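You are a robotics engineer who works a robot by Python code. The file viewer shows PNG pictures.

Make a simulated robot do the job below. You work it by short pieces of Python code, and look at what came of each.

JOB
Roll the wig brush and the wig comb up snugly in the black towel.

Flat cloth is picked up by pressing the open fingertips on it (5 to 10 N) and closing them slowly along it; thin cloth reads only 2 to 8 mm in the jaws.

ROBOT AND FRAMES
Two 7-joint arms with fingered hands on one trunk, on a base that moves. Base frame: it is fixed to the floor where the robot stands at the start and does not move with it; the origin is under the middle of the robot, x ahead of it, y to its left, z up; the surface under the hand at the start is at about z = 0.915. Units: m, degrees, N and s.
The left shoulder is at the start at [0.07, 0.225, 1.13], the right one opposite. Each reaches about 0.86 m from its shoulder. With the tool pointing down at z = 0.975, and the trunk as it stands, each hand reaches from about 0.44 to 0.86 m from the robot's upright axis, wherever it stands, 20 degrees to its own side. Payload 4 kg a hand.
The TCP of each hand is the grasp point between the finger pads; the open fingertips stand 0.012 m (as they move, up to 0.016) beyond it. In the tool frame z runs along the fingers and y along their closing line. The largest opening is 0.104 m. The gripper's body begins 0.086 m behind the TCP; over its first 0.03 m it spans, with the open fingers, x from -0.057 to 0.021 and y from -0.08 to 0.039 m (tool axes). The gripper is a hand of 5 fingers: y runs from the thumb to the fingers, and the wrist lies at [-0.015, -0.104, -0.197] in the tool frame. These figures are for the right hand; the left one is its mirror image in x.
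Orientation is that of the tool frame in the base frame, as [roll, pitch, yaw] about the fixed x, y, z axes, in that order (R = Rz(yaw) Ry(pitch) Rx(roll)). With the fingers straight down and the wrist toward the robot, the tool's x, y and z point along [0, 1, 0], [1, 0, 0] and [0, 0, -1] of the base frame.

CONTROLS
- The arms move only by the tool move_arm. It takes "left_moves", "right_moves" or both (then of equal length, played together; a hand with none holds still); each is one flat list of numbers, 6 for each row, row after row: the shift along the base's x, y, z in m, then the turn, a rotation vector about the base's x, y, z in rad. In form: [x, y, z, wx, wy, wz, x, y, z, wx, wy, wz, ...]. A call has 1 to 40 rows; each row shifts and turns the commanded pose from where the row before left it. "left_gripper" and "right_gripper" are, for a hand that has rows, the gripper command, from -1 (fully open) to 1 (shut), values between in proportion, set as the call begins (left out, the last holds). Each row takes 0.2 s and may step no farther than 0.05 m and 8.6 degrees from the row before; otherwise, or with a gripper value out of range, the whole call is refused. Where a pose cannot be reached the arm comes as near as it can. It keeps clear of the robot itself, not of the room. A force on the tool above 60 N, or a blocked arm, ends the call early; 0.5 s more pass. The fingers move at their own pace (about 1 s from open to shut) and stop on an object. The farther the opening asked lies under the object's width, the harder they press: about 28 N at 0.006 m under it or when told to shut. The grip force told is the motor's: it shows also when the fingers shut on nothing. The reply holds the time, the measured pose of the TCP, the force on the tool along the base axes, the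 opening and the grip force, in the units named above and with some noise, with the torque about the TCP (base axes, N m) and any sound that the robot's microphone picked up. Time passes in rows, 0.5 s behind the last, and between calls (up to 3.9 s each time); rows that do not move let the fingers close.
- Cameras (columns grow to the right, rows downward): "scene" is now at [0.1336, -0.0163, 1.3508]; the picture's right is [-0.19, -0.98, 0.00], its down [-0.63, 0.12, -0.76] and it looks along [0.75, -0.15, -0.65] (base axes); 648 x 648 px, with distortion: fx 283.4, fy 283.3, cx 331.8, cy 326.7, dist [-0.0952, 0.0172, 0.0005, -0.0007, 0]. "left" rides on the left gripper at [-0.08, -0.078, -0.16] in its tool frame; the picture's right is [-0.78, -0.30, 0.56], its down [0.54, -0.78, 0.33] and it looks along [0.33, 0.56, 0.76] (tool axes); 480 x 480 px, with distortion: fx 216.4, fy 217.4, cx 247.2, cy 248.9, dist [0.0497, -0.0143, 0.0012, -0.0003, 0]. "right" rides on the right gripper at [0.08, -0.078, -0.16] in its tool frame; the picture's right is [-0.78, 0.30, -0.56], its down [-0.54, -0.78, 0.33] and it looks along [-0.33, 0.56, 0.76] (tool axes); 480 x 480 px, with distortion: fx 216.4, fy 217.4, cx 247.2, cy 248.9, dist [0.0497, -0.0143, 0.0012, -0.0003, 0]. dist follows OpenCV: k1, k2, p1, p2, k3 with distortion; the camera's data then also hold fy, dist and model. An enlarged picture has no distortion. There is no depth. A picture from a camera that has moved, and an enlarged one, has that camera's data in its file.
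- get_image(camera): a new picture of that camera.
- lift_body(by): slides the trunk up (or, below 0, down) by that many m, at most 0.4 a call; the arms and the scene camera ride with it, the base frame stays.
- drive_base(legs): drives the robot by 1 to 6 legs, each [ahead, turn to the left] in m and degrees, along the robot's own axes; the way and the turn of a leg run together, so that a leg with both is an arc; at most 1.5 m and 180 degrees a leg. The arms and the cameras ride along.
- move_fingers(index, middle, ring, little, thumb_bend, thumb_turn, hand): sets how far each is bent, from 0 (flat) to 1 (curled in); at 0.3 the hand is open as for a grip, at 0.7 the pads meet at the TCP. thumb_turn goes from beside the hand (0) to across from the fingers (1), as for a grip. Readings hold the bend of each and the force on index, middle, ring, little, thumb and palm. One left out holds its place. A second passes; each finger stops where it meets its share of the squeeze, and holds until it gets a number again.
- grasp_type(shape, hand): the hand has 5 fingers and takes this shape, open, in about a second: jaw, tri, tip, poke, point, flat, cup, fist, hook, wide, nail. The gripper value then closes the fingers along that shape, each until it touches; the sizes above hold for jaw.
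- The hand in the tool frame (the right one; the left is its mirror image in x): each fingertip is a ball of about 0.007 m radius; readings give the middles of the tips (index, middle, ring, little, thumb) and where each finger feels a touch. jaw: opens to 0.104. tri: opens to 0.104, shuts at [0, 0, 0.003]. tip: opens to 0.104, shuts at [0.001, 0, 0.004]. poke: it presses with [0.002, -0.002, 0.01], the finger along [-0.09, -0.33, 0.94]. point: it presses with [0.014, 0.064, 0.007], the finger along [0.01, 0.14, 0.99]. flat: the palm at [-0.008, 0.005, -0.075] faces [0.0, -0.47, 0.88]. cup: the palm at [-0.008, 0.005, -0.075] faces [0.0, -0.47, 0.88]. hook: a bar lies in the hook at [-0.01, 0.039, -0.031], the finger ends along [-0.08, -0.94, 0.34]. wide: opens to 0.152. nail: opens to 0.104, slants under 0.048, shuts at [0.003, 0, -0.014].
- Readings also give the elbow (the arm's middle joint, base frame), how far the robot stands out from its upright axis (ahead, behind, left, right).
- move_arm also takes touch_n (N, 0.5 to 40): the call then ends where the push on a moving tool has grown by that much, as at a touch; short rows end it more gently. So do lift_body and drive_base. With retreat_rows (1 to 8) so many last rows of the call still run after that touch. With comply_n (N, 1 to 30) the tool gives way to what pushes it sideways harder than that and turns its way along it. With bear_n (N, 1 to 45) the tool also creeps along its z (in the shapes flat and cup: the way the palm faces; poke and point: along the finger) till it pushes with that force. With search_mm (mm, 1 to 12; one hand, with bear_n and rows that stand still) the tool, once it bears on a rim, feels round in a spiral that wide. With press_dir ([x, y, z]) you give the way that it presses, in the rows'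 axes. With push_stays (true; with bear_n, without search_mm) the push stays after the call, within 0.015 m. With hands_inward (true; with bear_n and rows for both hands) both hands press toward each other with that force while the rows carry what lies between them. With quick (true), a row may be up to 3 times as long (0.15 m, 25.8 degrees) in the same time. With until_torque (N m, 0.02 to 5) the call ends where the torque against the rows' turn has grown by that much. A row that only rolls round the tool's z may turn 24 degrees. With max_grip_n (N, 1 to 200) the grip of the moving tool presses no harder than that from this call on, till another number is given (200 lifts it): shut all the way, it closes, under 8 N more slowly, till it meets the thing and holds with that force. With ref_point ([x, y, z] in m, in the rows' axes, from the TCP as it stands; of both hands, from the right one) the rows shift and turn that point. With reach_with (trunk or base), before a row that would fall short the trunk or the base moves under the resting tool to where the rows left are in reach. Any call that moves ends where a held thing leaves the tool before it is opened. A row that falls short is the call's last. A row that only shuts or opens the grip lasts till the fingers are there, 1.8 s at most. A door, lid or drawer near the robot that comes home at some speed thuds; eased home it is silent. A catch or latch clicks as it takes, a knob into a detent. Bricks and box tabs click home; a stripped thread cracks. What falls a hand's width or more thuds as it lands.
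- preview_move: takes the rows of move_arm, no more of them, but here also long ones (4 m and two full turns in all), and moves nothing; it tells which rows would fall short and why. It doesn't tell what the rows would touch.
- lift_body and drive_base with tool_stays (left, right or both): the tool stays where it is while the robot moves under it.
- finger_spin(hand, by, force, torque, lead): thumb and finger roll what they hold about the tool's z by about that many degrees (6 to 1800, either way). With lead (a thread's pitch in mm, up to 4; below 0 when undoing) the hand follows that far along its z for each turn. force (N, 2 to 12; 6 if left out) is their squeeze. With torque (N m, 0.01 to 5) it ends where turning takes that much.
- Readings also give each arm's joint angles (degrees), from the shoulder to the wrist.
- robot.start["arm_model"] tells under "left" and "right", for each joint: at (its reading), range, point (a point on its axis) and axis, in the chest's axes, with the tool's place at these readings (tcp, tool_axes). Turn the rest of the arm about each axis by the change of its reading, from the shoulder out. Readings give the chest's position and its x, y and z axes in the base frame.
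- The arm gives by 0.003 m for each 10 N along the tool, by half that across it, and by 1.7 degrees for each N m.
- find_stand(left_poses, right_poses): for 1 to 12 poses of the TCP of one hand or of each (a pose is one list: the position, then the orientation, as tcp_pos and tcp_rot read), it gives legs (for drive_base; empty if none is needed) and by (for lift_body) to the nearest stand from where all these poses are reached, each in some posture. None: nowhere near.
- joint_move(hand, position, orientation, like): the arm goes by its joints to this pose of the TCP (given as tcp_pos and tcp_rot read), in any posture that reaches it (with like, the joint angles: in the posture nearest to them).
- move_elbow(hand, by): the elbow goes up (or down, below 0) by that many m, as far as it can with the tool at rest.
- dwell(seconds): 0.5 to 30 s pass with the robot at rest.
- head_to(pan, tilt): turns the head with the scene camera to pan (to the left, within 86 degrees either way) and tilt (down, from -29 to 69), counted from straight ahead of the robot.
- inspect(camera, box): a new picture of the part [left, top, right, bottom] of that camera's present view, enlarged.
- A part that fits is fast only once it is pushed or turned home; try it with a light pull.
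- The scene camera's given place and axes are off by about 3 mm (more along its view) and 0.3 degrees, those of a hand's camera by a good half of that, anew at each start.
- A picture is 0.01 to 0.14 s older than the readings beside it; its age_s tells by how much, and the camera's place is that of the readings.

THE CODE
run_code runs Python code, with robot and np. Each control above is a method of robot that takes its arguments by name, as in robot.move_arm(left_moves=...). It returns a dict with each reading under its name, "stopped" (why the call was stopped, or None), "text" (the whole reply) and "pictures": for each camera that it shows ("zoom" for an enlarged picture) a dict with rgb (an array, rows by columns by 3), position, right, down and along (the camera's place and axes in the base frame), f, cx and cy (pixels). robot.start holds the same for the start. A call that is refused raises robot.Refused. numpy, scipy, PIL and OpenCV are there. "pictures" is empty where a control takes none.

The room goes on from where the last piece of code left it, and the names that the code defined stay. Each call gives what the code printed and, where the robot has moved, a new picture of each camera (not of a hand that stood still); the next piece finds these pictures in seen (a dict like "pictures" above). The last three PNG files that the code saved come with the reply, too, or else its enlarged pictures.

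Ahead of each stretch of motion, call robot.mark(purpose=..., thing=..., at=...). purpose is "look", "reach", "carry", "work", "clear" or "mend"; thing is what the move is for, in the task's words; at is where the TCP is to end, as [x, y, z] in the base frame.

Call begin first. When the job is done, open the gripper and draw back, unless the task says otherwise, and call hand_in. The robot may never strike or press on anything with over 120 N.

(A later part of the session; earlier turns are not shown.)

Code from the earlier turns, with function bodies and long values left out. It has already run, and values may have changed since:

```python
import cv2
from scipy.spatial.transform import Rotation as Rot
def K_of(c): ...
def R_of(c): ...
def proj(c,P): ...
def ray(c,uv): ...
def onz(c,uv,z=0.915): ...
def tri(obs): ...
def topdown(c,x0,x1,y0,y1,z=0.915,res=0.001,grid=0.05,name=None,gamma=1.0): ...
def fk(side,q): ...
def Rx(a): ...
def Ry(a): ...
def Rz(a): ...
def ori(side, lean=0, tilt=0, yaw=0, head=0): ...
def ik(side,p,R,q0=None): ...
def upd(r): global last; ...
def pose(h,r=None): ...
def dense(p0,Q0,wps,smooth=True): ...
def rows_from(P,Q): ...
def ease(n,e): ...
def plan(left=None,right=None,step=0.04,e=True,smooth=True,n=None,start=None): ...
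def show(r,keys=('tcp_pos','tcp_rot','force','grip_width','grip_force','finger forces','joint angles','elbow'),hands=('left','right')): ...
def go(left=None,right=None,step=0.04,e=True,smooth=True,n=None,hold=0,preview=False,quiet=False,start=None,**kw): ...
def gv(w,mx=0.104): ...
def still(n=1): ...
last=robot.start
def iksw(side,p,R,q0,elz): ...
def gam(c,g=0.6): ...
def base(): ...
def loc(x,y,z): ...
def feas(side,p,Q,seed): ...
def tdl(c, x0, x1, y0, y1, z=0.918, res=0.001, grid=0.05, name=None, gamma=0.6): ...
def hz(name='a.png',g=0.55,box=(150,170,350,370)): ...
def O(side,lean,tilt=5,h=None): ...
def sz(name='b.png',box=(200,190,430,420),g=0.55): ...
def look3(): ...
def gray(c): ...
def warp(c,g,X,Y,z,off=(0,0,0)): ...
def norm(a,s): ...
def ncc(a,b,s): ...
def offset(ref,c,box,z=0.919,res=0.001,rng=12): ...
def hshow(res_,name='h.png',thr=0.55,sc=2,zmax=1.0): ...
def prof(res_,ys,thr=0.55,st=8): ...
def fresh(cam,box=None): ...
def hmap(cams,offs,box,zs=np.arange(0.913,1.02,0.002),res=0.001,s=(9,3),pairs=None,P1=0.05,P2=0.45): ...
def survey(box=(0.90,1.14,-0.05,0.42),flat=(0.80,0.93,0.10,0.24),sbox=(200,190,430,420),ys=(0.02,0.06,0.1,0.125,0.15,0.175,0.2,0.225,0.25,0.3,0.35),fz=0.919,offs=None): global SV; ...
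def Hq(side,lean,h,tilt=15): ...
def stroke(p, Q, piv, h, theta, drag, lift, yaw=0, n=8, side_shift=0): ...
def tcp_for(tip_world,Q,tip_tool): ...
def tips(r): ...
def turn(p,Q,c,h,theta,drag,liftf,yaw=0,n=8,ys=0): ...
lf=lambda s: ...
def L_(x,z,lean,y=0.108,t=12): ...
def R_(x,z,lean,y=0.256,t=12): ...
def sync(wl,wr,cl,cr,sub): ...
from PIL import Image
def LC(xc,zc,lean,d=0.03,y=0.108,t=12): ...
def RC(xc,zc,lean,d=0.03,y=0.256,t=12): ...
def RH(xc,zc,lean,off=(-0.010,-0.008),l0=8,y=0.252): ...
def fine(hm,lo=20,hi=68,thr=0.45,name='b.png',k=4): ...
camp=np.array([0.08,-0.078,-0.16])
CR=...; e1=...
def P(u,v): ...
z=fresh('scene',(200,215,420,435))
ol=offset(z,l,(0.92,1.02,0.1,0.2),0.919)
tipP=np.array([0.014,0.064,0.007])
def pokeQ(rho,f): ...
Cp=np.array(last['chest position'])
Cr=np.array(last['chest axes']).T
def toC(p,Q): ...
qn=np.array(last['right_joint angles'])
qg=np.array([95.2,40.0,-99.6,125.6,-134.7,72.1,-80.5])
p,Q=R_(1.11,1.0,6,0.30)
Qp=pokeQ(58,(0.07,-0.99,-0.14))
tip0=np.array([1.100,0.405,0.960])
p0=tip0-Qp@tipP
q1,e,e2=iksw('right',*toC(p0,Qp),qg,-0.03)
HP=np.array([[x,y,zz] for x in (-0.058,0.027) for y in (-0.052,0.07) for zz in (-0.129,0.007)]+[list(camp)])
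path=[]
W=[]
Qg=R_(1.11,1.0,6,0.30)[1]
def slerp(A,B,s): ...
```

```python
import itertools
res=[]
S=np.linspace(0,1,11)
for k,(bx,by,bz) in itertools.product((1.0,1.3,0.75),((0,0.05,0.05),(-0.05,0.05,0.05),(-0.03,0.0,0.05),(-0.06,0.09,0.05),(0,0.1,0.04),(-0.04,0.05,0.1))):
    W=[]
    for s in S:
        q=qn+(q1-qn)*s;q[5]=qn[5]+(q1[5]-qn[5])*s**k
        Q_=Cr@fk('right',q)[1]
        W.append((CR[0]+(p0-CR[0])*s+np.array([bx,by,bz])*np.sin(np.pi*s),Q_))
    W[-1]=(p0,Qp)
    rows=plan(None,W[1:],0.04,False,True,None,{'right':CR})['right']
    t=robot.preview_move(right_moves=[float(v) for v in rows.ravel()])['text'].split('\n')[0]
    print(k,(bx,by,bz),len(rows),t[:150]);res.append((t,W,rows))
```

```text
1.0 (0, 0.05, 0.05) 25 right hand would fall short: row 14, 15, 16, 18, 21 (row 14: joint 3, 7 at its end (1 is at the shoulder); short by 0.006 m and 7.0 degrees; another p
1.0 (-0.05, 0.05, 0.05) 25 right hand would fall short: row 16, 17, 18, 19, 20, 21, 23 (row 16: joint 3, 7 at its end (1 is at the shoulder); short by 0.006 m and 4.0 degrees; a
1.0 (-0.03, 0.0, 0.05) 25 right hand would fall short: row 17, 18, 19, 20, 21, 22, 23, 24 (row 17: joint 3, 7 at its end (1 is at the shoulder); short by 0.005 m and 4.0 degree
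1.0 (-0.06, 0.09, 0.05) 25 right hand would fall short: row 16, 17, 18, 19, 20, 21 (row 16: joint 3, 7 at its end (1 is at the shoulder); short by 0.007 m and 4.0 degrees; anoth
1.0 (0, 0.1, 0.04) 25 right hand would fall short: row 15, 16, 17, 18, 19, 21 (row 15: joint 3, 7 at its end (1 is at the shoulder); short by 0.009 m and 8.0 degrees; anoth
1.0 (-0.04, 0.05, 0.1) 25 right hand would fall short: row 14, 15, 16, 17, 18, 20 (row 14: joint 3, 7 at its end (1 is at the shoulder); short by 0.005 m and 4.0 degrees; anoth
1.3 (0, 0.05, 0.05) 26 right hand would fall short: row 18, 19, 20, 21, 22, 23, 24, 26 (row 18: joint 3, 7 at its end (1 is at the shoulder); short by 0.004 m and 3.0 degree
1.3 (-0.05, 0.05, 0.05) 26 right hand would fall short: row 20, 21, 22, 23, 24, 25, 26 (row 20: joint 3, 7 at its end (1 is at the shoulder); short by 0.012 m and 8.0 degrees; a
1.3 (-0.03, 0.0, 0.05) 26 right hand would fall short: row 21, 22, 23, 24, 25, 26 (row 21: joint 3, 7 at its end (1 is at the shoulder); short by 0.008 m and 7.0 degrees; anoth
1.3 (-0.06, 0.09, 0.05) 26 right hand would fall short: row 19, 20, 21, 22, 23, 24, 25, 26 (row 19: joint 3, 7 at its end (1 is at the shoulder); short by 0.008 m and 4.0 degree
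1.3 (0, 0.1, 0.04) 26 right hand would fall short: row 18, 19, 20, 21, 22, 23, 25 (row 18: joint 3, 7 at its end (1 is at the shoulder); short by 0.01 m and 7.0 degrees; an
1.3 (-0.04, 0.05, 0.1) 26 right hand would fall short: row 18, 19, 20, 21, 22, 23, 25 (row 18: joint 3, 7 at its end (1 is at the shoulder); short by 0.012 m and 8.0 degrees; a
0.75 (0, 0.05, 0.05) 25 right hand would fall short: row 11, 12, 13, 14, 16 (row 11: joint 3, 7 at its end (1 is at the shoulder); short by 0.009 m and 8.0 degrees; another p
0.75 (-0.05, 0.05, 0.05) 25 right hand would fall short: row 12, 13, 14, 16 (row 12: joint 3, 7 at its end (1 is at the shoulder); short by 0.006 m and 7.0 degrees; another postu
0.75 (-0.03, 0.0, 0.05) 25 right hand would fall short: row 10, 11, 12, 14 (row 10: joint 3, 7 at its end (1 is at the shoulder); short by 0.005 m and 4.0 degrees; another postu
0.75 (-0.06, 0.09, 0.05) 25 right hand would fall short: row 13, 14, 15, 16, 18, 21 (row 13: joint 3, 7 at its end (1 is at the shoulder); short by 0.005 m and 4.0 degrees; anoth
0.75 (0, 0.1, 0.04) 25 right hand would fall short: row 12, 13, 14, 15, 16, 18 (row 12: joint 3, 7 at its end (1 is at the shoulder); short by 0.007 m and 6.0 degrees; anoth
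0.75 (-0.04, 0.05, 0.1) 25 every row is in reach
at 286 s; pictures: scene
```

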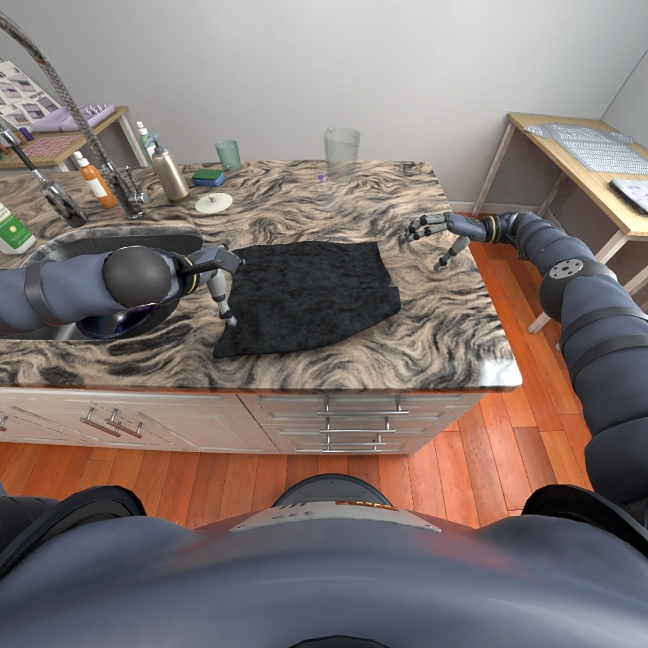

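```python
t,W,rows=res[-1];assert 'every row' in t
robot.mark(purpose='mend',thing='wig brush (push its handle back into the roll)',at=[float(v) for v in p0])
r=upd(robot.grasp_type(shape='point',hand='right'));print(r['right_fingertips'],r['right_bend'])
r=upd(robot.move_arm(right_moves=[float(v) for v in rows.ravel()]));show(r);tips(r);CR=(p0,Qp)
c=fresh('right');u=proj(c,[1.103,0.375,0.955])[0];print(u)
e2=fresh('right',(int(u[0])-60,int(u[1])-60,int(u[0])+60,int(u[1])+60))
z2=fresh('scene',(350,250,440,340))
Image.fromarray(np.hstack([cv2.resize(gam(c,0.45),(800,800),interpolation=cv2.INTER_CUBIC) for c in (e2,z2)])).save('a.png')
```

```text
[[0.0147, 0.0683, -0.0021], [-0.0105, -0.0065, -0.055], [-0.025, -0.01, -0.0588], [-0.0393, -0.0114, -0.0614], [0.0161, 0.0407, -0.0238]] [0.25, 0.98, 0.97, 0.96, 0.82, 0.48]
t 294.3 stopped: None
left {'tcp_pos': [1.1173, 0.0451, 1.014], 'tcp_rot': [171.8, 11.8, -89.7], 'force': [-0.6, 0.2, 0.2], 'grip_width': 0.1203, 'grip_force': 0.2, 'finger forces': [0.0, 0.0, 0.0, 0.0, 0.1, 0.0], 'joint angles': [91.8, 64.4, -98.7, 134.4, 41.3, -65.6, 89.8], 'elbow': [1.3603, -0.2916, 1.2206]}
right {'tcp_pos': [1.1432, 0.4182, 1.0066], 'tcp_rot': [-91.3, -30.8, -170.5], 'force': [0.9, 0.3, -0.8], 'grip_width': 0.096, 'grip_force': 0.1, 'finger forces': [0.1, 0.0, 0.0, 0.0, 0.0, 0.0], 'joint angles': [16.1, 38.9, -1.6, 102.7, -85.1, 87.2, -95.7], 'elbow': [1.4672, 0.6481, 0.9755]}
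  > right joints allow a turn about the tool's z of: [100.0, -70.0]
left tips [[1.049, 0.048, 1.027], [1.048, 0.032, 1.023], [1.049, 0.014, 1.024], [1.055, -0.005, 1.04], [1.188, 0.047, 1.008]]
right tips [[1.099, 0.413, 0.96], [1.147, 0.477, 1.009], [1.16, 0.485, 1.003], [1.169, 0.49, 0.998], [1.108, 0.44, 0.989]]
[234.026 238.36 ]
at 294 s; pictures: scene, right, a.png
```

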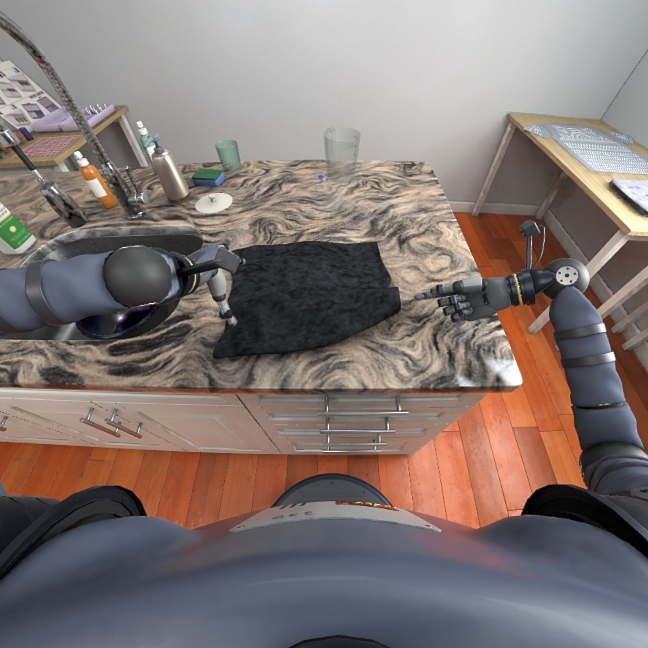

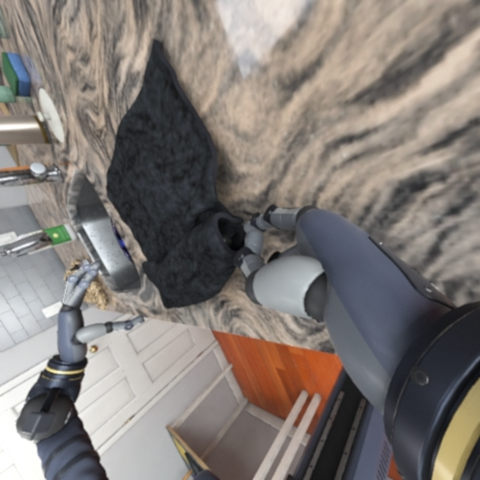

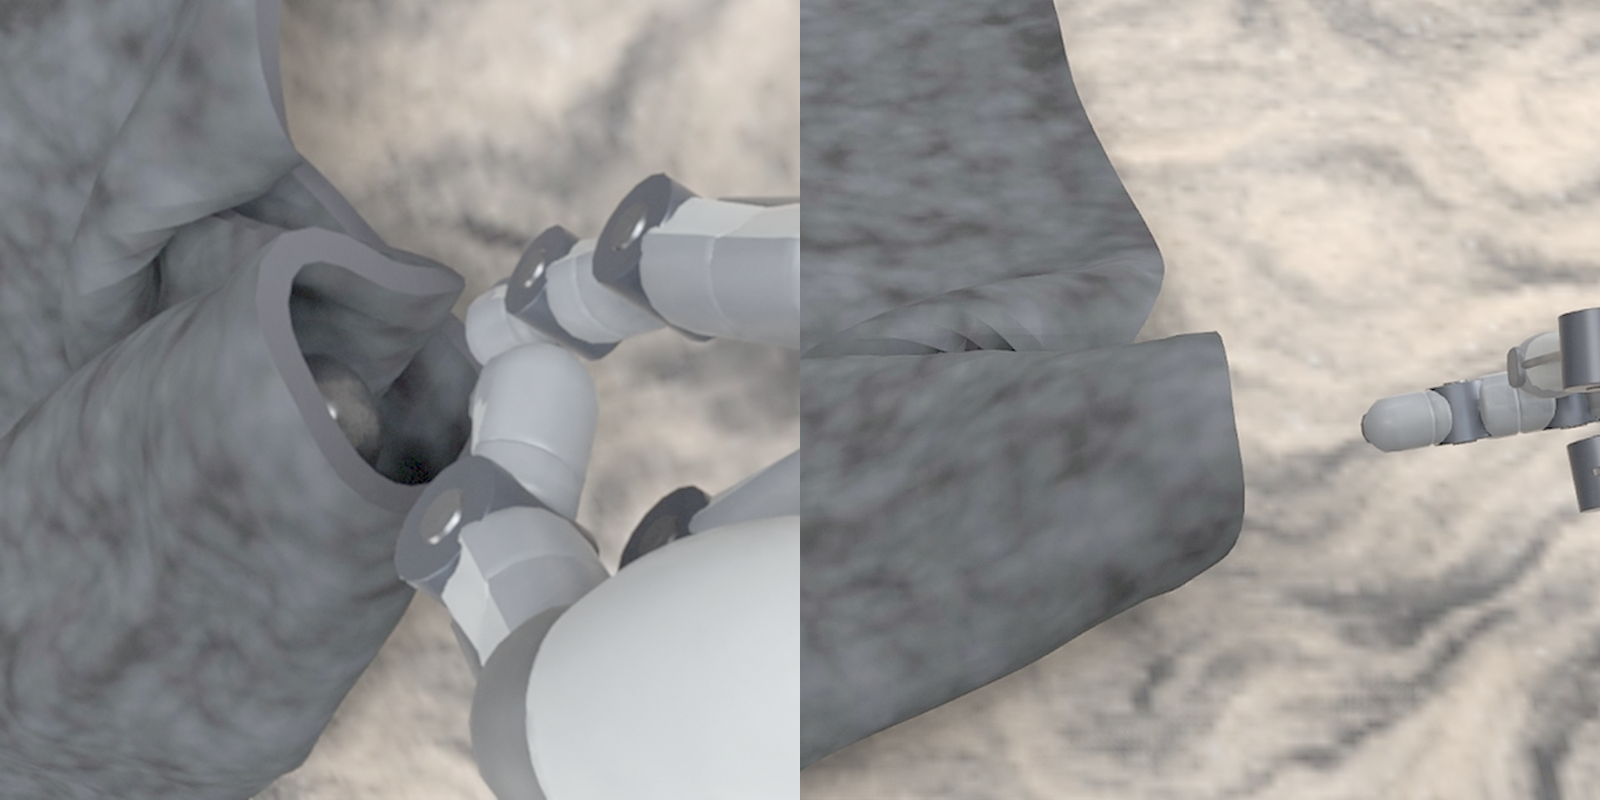

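```python
print(tri([(e1,(214,143)),(e2,(335*0.6,412*0.6))]))
print('front out',tri([(e1,(334,185)),(e2,(300*0.6,230*0.6))]))
print('top mid in',tri([(e1,(205,122)),(e2,(330*0.6,420*0.6))]))
print('S tip',tri([(e1,(200,288)),(e2,(463*0.6,280*0.6))]))
p,Q=pose('right');tp=p+Q@np.array(last['right_fingertips'][0]);print(tp,proj(e2,tp)/0.6,proj(z2,tp)*800/648)
```

```text
(array([1.102, 0.369, 0.963]), [0.002552541851337182, 0.0025525418513372916])
front out (array([1.073, 0.395, 0.974]), [0.00163715732821682, 0.0016371573282164512])
top mid in (array([1.104, 0.377, 0.97 ]), [0.0034335524454950283, 0.0034335524454947187])
S tip (array([1.091, 0.375, 0.926]), [0.0029242549252537896, 0.0029242549252530563])
[1.099 0.413 0.96 ] [[512.801 330.923]] [[580.082 432.54 ]]
at 294 s; pictures: none, as the robot has not moved
```

```python
r=upd(robot.move_fingers(thumb_bend=0.4,thumb_turn=0.9,hand='right'));tips(r)
tI=np.array(r['right_fingertips'][0]);p,Q=pose('right');tp=p+Q@tI
g1=np.array([1.103,0.385,0.960]);g2=np.array([1.105,0.352,0.959])
rows=[np.r_[(g1-tp)/2,0,0,0]]*2+[np.r_[(g2-g1)/4,0,0,0]]*4
robot.mark(purpose='mend',thing='wig brush (push its handle back into the roll)',at=[float(v) for v in p+g2-tp])
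r=upd(robot.move_arm(right_moves=[float(v) for v in np.ravel(rows)],touch_n=6));show(r);tips(r);CR=pose('right')
c=fresh('right');u=proj(c,[1.103,0.37,0.955])[0]
e2=fresh('right',(int(u[0])-60,int(u[1])-60,int(u[0])+60,int(u[1])+60))
z3=fresh('scene',(200,215,420,435))
Image.fromarray(np.hstack([cv2.resize(gam(c,0.45),(800,800),interpolation=cv2.INTER_CUBIC) for c in (e2,z3)])).save('a.png')
d=np.abs(cv2.GaussianBlur(z3['rgb'].astype(np.float32),(0,0),2)-cv2.GaussianBlur(z['rgb'].astype(np.float32),(0,0),2)).mean(2)
Image.fromarray(np.clip(d*12,0,255).astype(np.uint8)).save('b.png')
```

```text
left tips [[1.05, 0.049, 1.026], [1.048, 0.032, 1.023], [1.049, 0.014, 1.024], [1.056, -0.005, 1.04], [1.188, 0.048, 1.008]]
right tips [[1.099, 0.413, 0.96], [1.147, 0.477, 1.009], [1.16, 0.485, 1.004], [1.169, 0.491, 0.999], [1.148, 0.413, 1.046]]
t 298.4 stopped: None
left {'tcp_pos': [1.1176, 0.0452, 1.0141], 'tcp_rot': [171.7, 11.8, -89.7], 'force': [-0.7, -0.5, -0.8], 'grip_width': 0.1202, 'grip_force': 0.0, 'finger forces': [0.0, 0.1, 0.1, 0.0, 0.0, 0.0], 'joint angles': [91.7, 64.4, -98.7, 134.4, 41.3, -65.6, 89.9], 'elbow': [1.3603, -0.2916, 1.2206]}
right {'tcp_pos': [1.1488, 0.3577, 1.0059], 'tcp_rot': [-91.6, -31.0, -170.4], 'force': [0.5, 0.5, -0.8], 'grip_width': 0.0963, 'grip_force': 0.4, 'finger forces': [0.2, 0.1, 0.1, 0.0, 0.0, 0.1], 'joint angles': [16.6, 34.6, -6.9, 109.3, -91.6, 83.4, -88.5], 'elbow': [1.4613, 0.6258, 0.9626]}
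  > right joints allow a turn about the tool's z of: [130.0, -70.0]
left tips [[1.05, 0.049, 1.026], [1.048, 0.032, 1.023], [1.049, 0.014, 1.024], [1.056, -0.005, 1.04], [1.188, 0.048, 1.008]]
right tips [[1.105, 0.352, 0.959], [1.152, 0.416, 1.008], [1.165, 0.424, 1.003], [1.175, 0.43, 0.998], [1.16, 0.355, 1.054]]
at 298 s; pictures: scene, right, a.png, b.png
```

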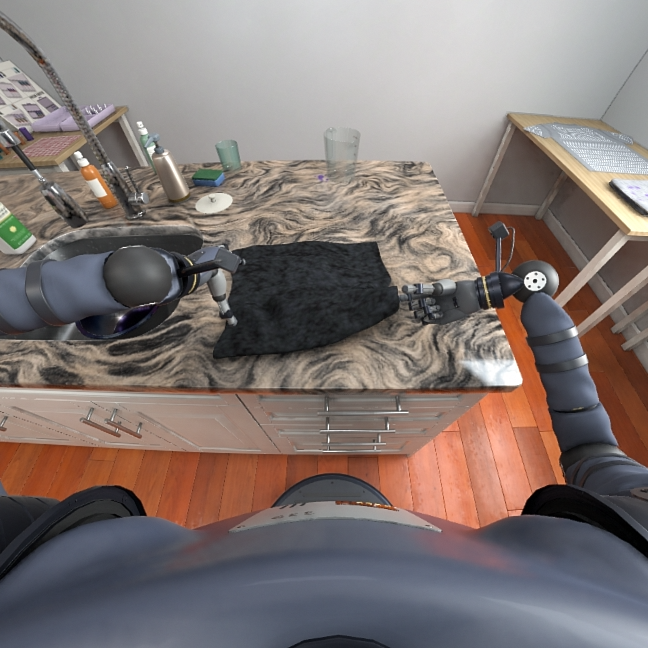

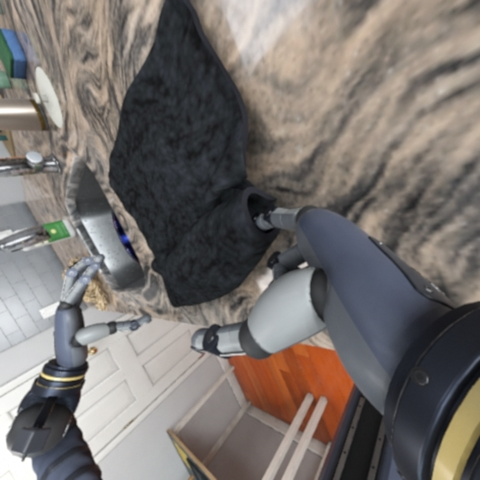

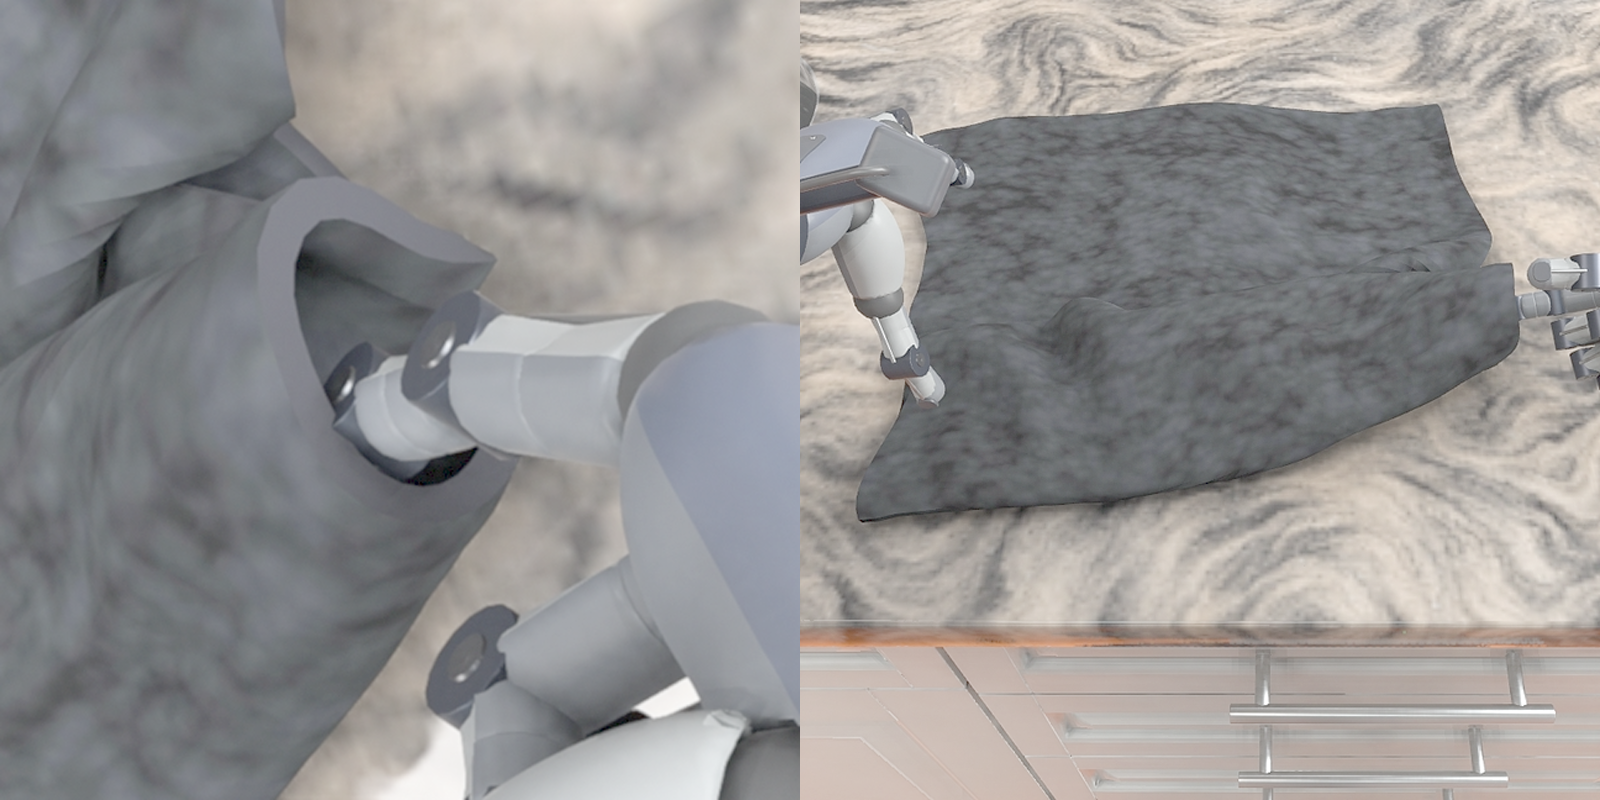

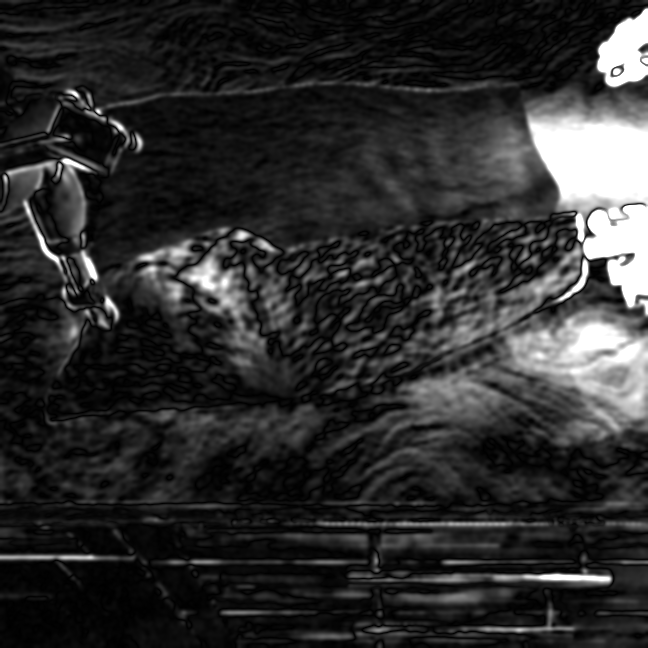

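```python
d=np.array([0.002,-0.024,-0.001]);b=np.array([-0.005,0.07,0.006])
rows=[np.r_[d/3,0,0,0]]*3
r=upd(robot.move_arm(right_moves=[float(v) for v in np.ravel(rows)],touch_n=6));show(r,hands=('right',));tips(r)
rows=[np.r_[b*k,0,0,0] for k in (0.15,0.3,0.35,0.2)]
r=upd(robot.move_arm(right_moves=[float(v) for v in np.ravel(rows)]));show(r,hands=('right',));CR=pose('right')
c=fresh('right');u=proj(c,[1.103,0.37,0.955])[0]
e2=fresh('right',(int(u[0])-60,int(u[1])-60,int(u[0])+60,int(u[1])+60))
z3=fresh('scene',(200,215,420,435))
Image.fromarray(np.hstack([cv2.resize(gam(c,0.45),(800,800),interpolation=cv2.INTER_CUBIC) for c in (e2,z3)])).save('a.png')
l2=fresh('left',(230,150,480,400));z2=fresh('scene',(215,250,375,410))
hm=hmap([z2,l2],[(0,0,0),ol[0]],(1.02,1.22,-0.03,0.29),zs=np.arange(0.915,1.0,0.001),s=(6,3));fine(hm,lo=5,hi=72)
prof(hm,(0.03,0.05,0.07,0.09,0.11,0.13,0.15,0.17,0.19,0.21,0.23,0.25),thr=0.45)
```

```text
t 299.8 stopped: None
right {'tcp_pos': [1.1499, 0.3325, 1.0053], 'tcp_rot': [-91.6, -30.8, -170.5], 'force': [0.7, 1.3, -0.5], 'grip_width': 0.0967, 'grip_force': 0.3, 'finger forces': [0.7, 0.0, 0.0, 0.0, 0.0, 0.0], 'joint angles': [17.1, 32.9, -9.7, 111.1, -94.3, 81.9, -85.9], 'elbow': [1.4516, 0.6194, 0.9592]}
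  > right joints allow a turn about the tool's z of: [340.0, -70.0]
left tips [[1.051, 0.048, 1.027], [1.048, 0.032, 1.023], [1.049, 0.014, 1.024], [1.056, -0.005, 1.04], [1.188, 0.048, 1.008]]
right tips [[1.106, 0.327, 0.958], [1.154, 0.391, 1.008], [1.167, 0.399, 1.002], [1.176, 0.405, 0.997], [1.161, 0.33, 1.053]]
   touch [[1.104, 0.322, 0.954], None, None, None, None]
t 301.3 stopped: stopped in row 4 (right hand): the held thing left the tool; the commanded pose is now the measured one
right {'tcp_pos': [1.1471, 0.3954, 1.0111], 'tcp_rot': [-91.5, -30.8, -170.5], 'force': [0.0, -1.1, -0.1], 'grip_width': 0.0963, 'grip_force': 0.0, 'finger forces': [0.0, 0.0, 0.0, 0.1, 0.0, 0.1], 'joint angles': [17.0, 38.7, -3.7, 106.5, -86.2, 85.6, -91.3], 'elbow': [1.4626, 0.6473, 0.9695]}
  > right joints allow a turn about the tool's z of: [110.0, -70.0]
  > stopped in row 4 (right hand): the held thing left the tool; the commanded pose is now the measured one
   x   1020 1028 1036 1044 1052 1060 1068 1076 1084 1092 1100 1108 1116 1124 1132 1140 1148 1156 1164 1172 1180 1188 1196 1204 1212
0.030    14   14   13   13   12   13   13   18    .    .   36   40    .    .   45    .   29    .    .    .    .   31    .    .    .
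0.050    13   14   13   13   13   13   14    .    .    5   38   41   43   42   40   34   34   33    .    .   30   31    .    .    .
0.070    13   14   12   13   12   13   17    .   31   34   37   36   41   43   44   44   45   44   35   35   33   30   25    .    .
0.090    13   14    9   11   15   17   20    0    .    .   39    .   40   42   40   41   46   45   45   41   36   31   31   62    .
0.110    11   11    9   10   12   17    .    .    .    .    .   60   57   56   23    .   56   53   49   41   39   32   30    1    .
0.130     9   10   11   11   12   17   47    .    .    .    5   62   63   63   60   60   59   55   49   45   39   32    .    6   37
0.150     9    .    .    9   10    .   67    .    .   74   29    .   64   64   65   61   59   55   47    .   37   32    7    6    1
0.170     4    .   22    .    .   57   84    .    .    .    .   64   63   63   63   63   59   50   47   39   37   27    4    3    7
0.190     4    .   56    .    .   56    .   18   25   31   61   59   63    .   61   62   58   58    2   14   15   11    .    .    .
0.210     7    .   30   37    .   30   32    .    .    .    .   56    .    .   68   34    .   19    .    .    .    .    .    .    .
0.230     5    2    .    5   11    .    .   19   58   55   53   51    .    .   12    .    .    .    .    .    .    .    .    .    .
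0.250    30    .    .    .   30    .   72    .   49    .   15    3    .    .    .    .    .    .    .    .    .    .    .    .    .
at 302 s; pictures: scene, right, a.png, b.png
```

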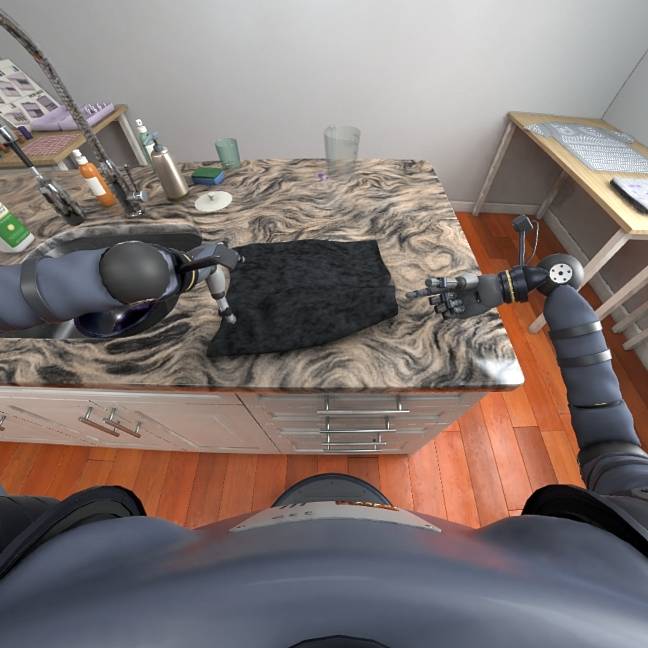

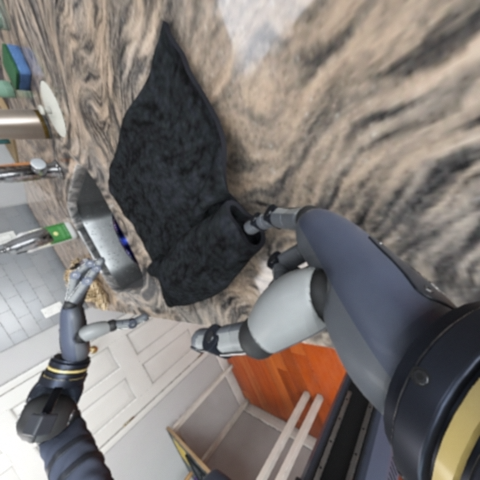

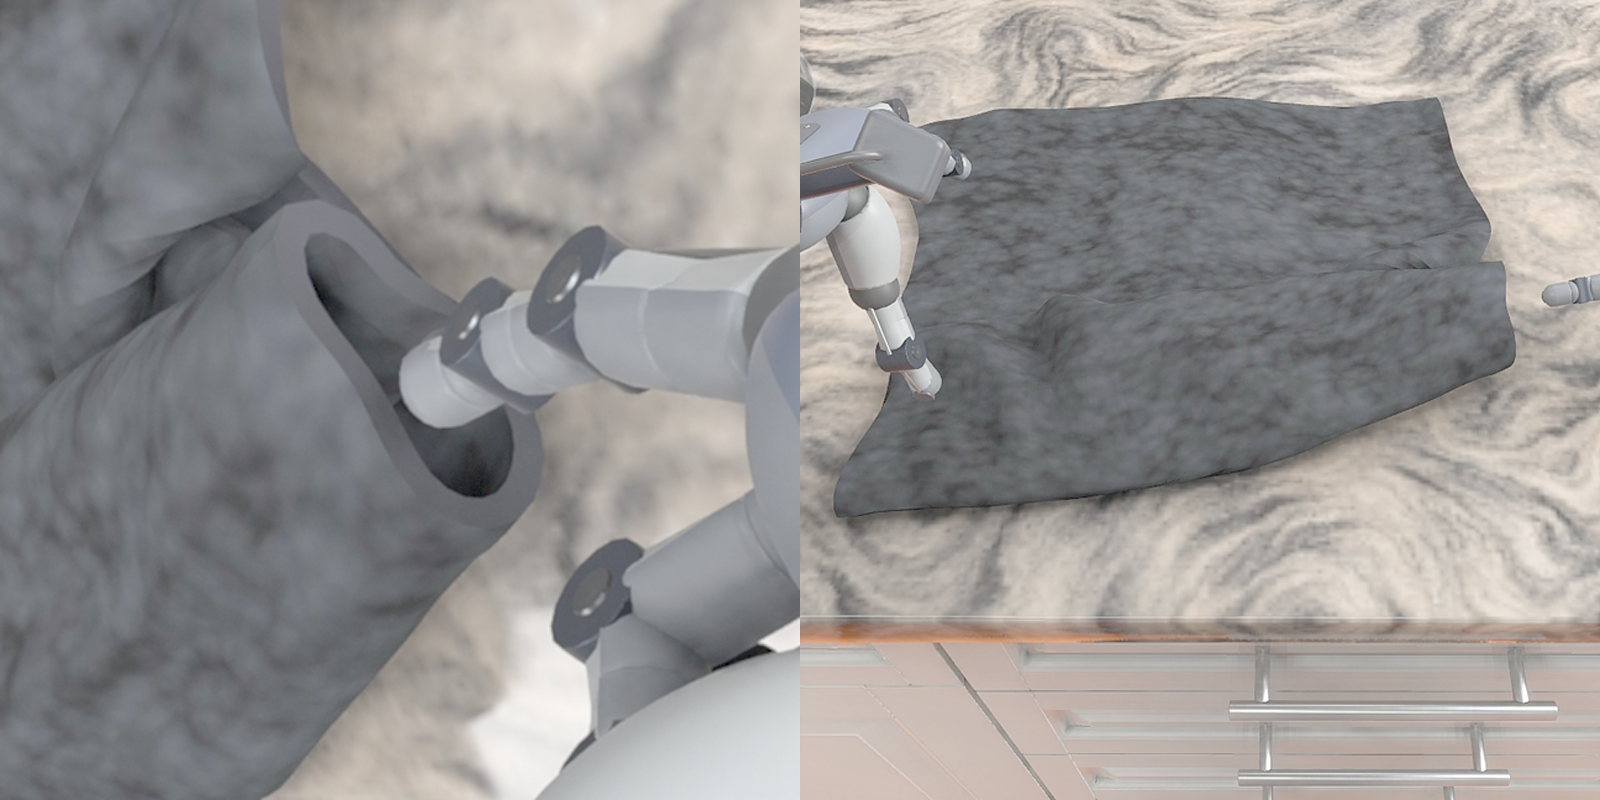

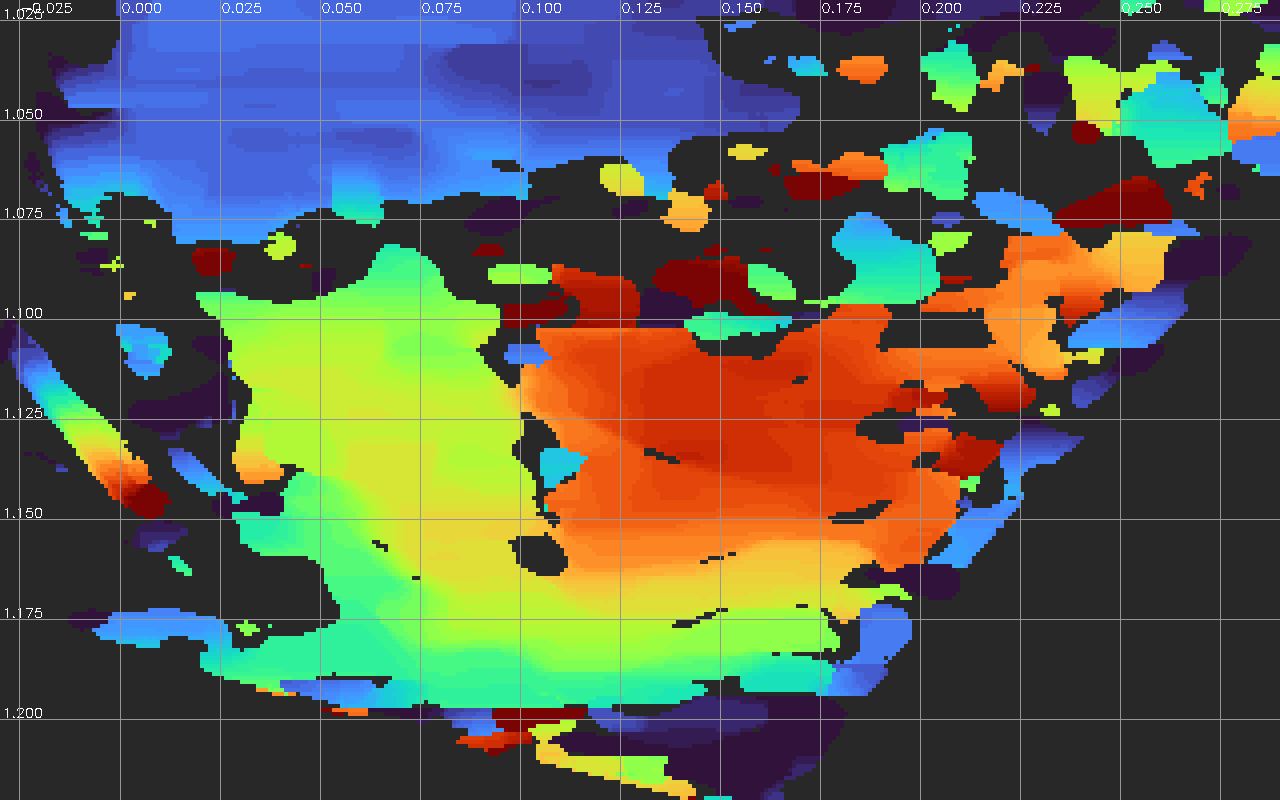

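```python
h=180
CL=pose('left');CR=pose('right')
gR=R_(1.112,1.03,5,0.31)
wr=[(np.array([1.135,0.40,1.05]),slerp(CR[1],gR[1],0.45)),gR]
wl=[L_(1.126,1.02,7,0.12),L_(1.129,1.0,6,0.146)]
r=go(left=wl,right=wr,preview=True)
if 'every row' in r['text']:
    robot.mark(purpose='reach',thing='towel roll (at the brush head)',at=[1.129,0.146,0.936])
    r=go(left=wl,right=wr,left_gripper=gv(0.148,0.152));CL=wl[-1];CR=wr[-1];tips(r)
```

```text
14 rows every row is in reach
left fingertips at the last pose, as now bent (base frame): [[1.059, 0.152, 1.011], [1.058, 0.135, 1.008], [1.058, 0.118, 1.008], [1.063, 0.099, 1.024], [1.198, 0.146, 0.997]]
right fingertips at the last pose, as now bent (base frame): [[1.05, 0.297, 1.04], [1.124, 0.333, 1.084], [1.127, 0.349, 1.087], [1.127, 0.361, 1.088], [1.16, 0.296, 1.027]]
t 304.8 stopped: None
left {'tcp_pos': [1.1291, 0.1475, 0.9993], 'tcp_rot': [173.9, 11.7, -91.1], 'force': [0.1, 0.7, -0.8], 'grip_width': 0.1479, 'grip_force': 0.1, 'finger forces': [0.0, 0.1, 0.1, 0.0, 0.0, 0.0], 'joint angles': [90.4, 44.0, -97.8, 131.6, 40.8, -76.5, 101.3], 'elbow': [1.2736, -0.2153, 1.2086]}
right {'tcp_pos': [1.113, 0.3107, 1.0303], 'tcp_rot': [174.9, -12.0, -88.6], 'force': [0.4, 0.4, 1.1], 'grip_width': 0.0962, 'grip_force': 0.1, 'finger forces': [0.0, 0.0, 0.0, 0.1, 0.0, 0.0], 'joint angles': [51.3, 32.9, -46.3, 126.7, -143.7, 96.2, -116.0], 'elbow': [1.3238, 0.6124, 1.0431]}
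  > left joints allow a turn about the tool's z of: [60.0, -80.0]
  > right joints allow a turn about the tool's z of: [300.0, -50.0]
left tips [[1.05, 0.15, 1.022], [1.048, 0.134, 1.017], [1.049, 0.117, 1.016], [1.055, 0.095, 1.034], [1.213, 0.145, 1.004]]
right tips [[1.051, 0.297, 1.039], [1.125, 0.333, 1.083], [1.128, 0.349, 1.086], [1.128, 0.361, 1.087], [1.16, 0.295, 1.026]]
at 305 s; pictures: scene, right, left
```

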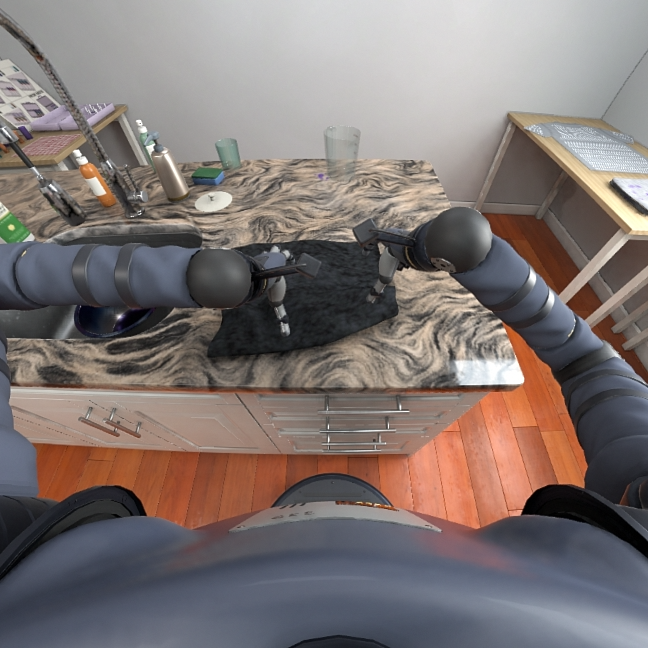

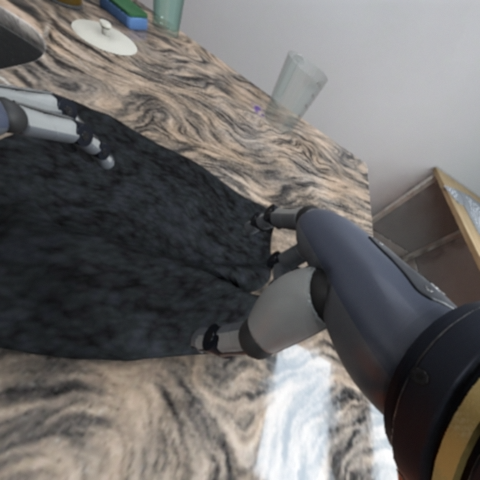

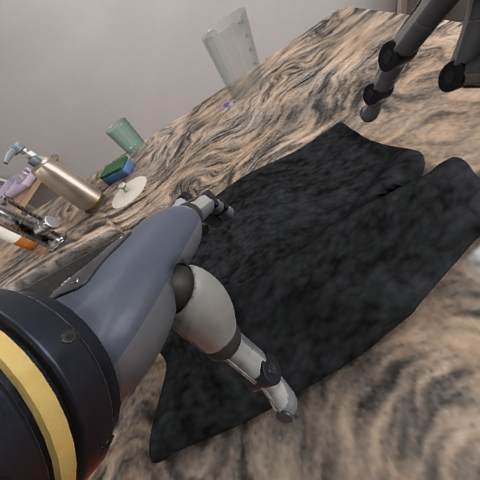

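```python
def survey2(box=(1.02,1.22,0.05,0.36),flat=(0.92,1.02,0.14,0.25),lbox=(230,140,480,390),rbox=(0,160,260,420),sbox=(240,245,400,385),ys=(0.09,0.11,0.13,0.15,0.17,0.19,0.21,0.23,0.25,0.28,0.31),lo=5,hi=75,offs=None,zmax=1.02):
    global SV
    z=fresh('scene',(200,215,420,435));l=fresh('left');r_=fresh('right')
    if offs is None:
        ol=offset(z,l,flat,0.921);orr=offset(z,r_,flat,0.921);print(ol,orr);offs=[(0,0,0),ol[0],orr[0]]
    l2=fresh('left',lbox);r2=fresh('right',rbox);z2=fresh('scene',sbox)
    hm=hmap([z2,l2,r2],offs,box,zs=np.arange(0.915,zmax,0.0015),s=(6,3));fine(hm,lo=lo,hi=hi,name='h.png');prof(hm,ys,thr=0.45)
    Image.fromarray(gam(z,0.5)).save('b.png');Image.fromarray(np.hstack([cv2.resize(gam(c,0.5),(720,720),interpolation=cv2.INTER_CUBIC) for c in (l,r_)])).save('a.png')
    SV=dict(z=z,l=l,r=r_,hm=hm,offs=offs)
survey2()
```

```text
(array([0.001, 0.002, 0.   ]), 0.3880289) (array([ 0.004, -0.006,  0.   ]), 0.37632972)
   x   1020 1028 1036 1044 1052 1060 1068 1076 1084 1092 1100 1108 1116 1124 1132 1140 1148 1156 1164 1172 1180 1188 1196 1204 1212
0.090    36   39   43    .    0    .    .    .    .   46    1    6   10    .    .    .    .   12    .   31    .    .    .    .    .
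0.110     6   12    0    0    6   10   16   19   30   37   46   21   27   34    .    .    .   10   21    .    0    4    .    .    .
0.130     7   10    4    9    9   10   13   22    .   52   57   58   64   64   60   61   33   24   21    .    3    6    .    .    .
0.150     6    6    6    7    9   12   13   22   33   51   57   60   61   63   63   60   54   54   45    9   30   27   28    .    .
0.170     6    6    6    7    9   13   18    .    .   52   57   61   63   63   63   60   58   51   45   39   33   27    1    4    .
0.190     6    6    6    7    9   13   81  103   97   54   57   58   60   60   60   60   58   49   45   40   33    4    1    4    3
0.210     6    6    6    9   18   25   66    .   49   54   55   55   54   54   57   57   52   48   43   37   33    4    1    1    4
0.230     6    4    7    7   12   16   25   37   49   54   52   51   49   51   52   49   48   45   40   36    4    3    1    1    1
0.250     6    6    9   18   27   31   37   45   49   52   49   48   48   48   48   46   42   39   36   13    6    3    3    1    1
0.280     7   10   18   51    .   39   45   48   51   52   49   48   48   48   42   40   39   36   15    3    3    1    3    1   12
0.310    21   27   30   36   39   45   43   45   49   46   46   46   43   45   40   39   13   15    3    1    1    3    1    1    .
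at 305 s; pictures: h.png, b.png, a.png
```

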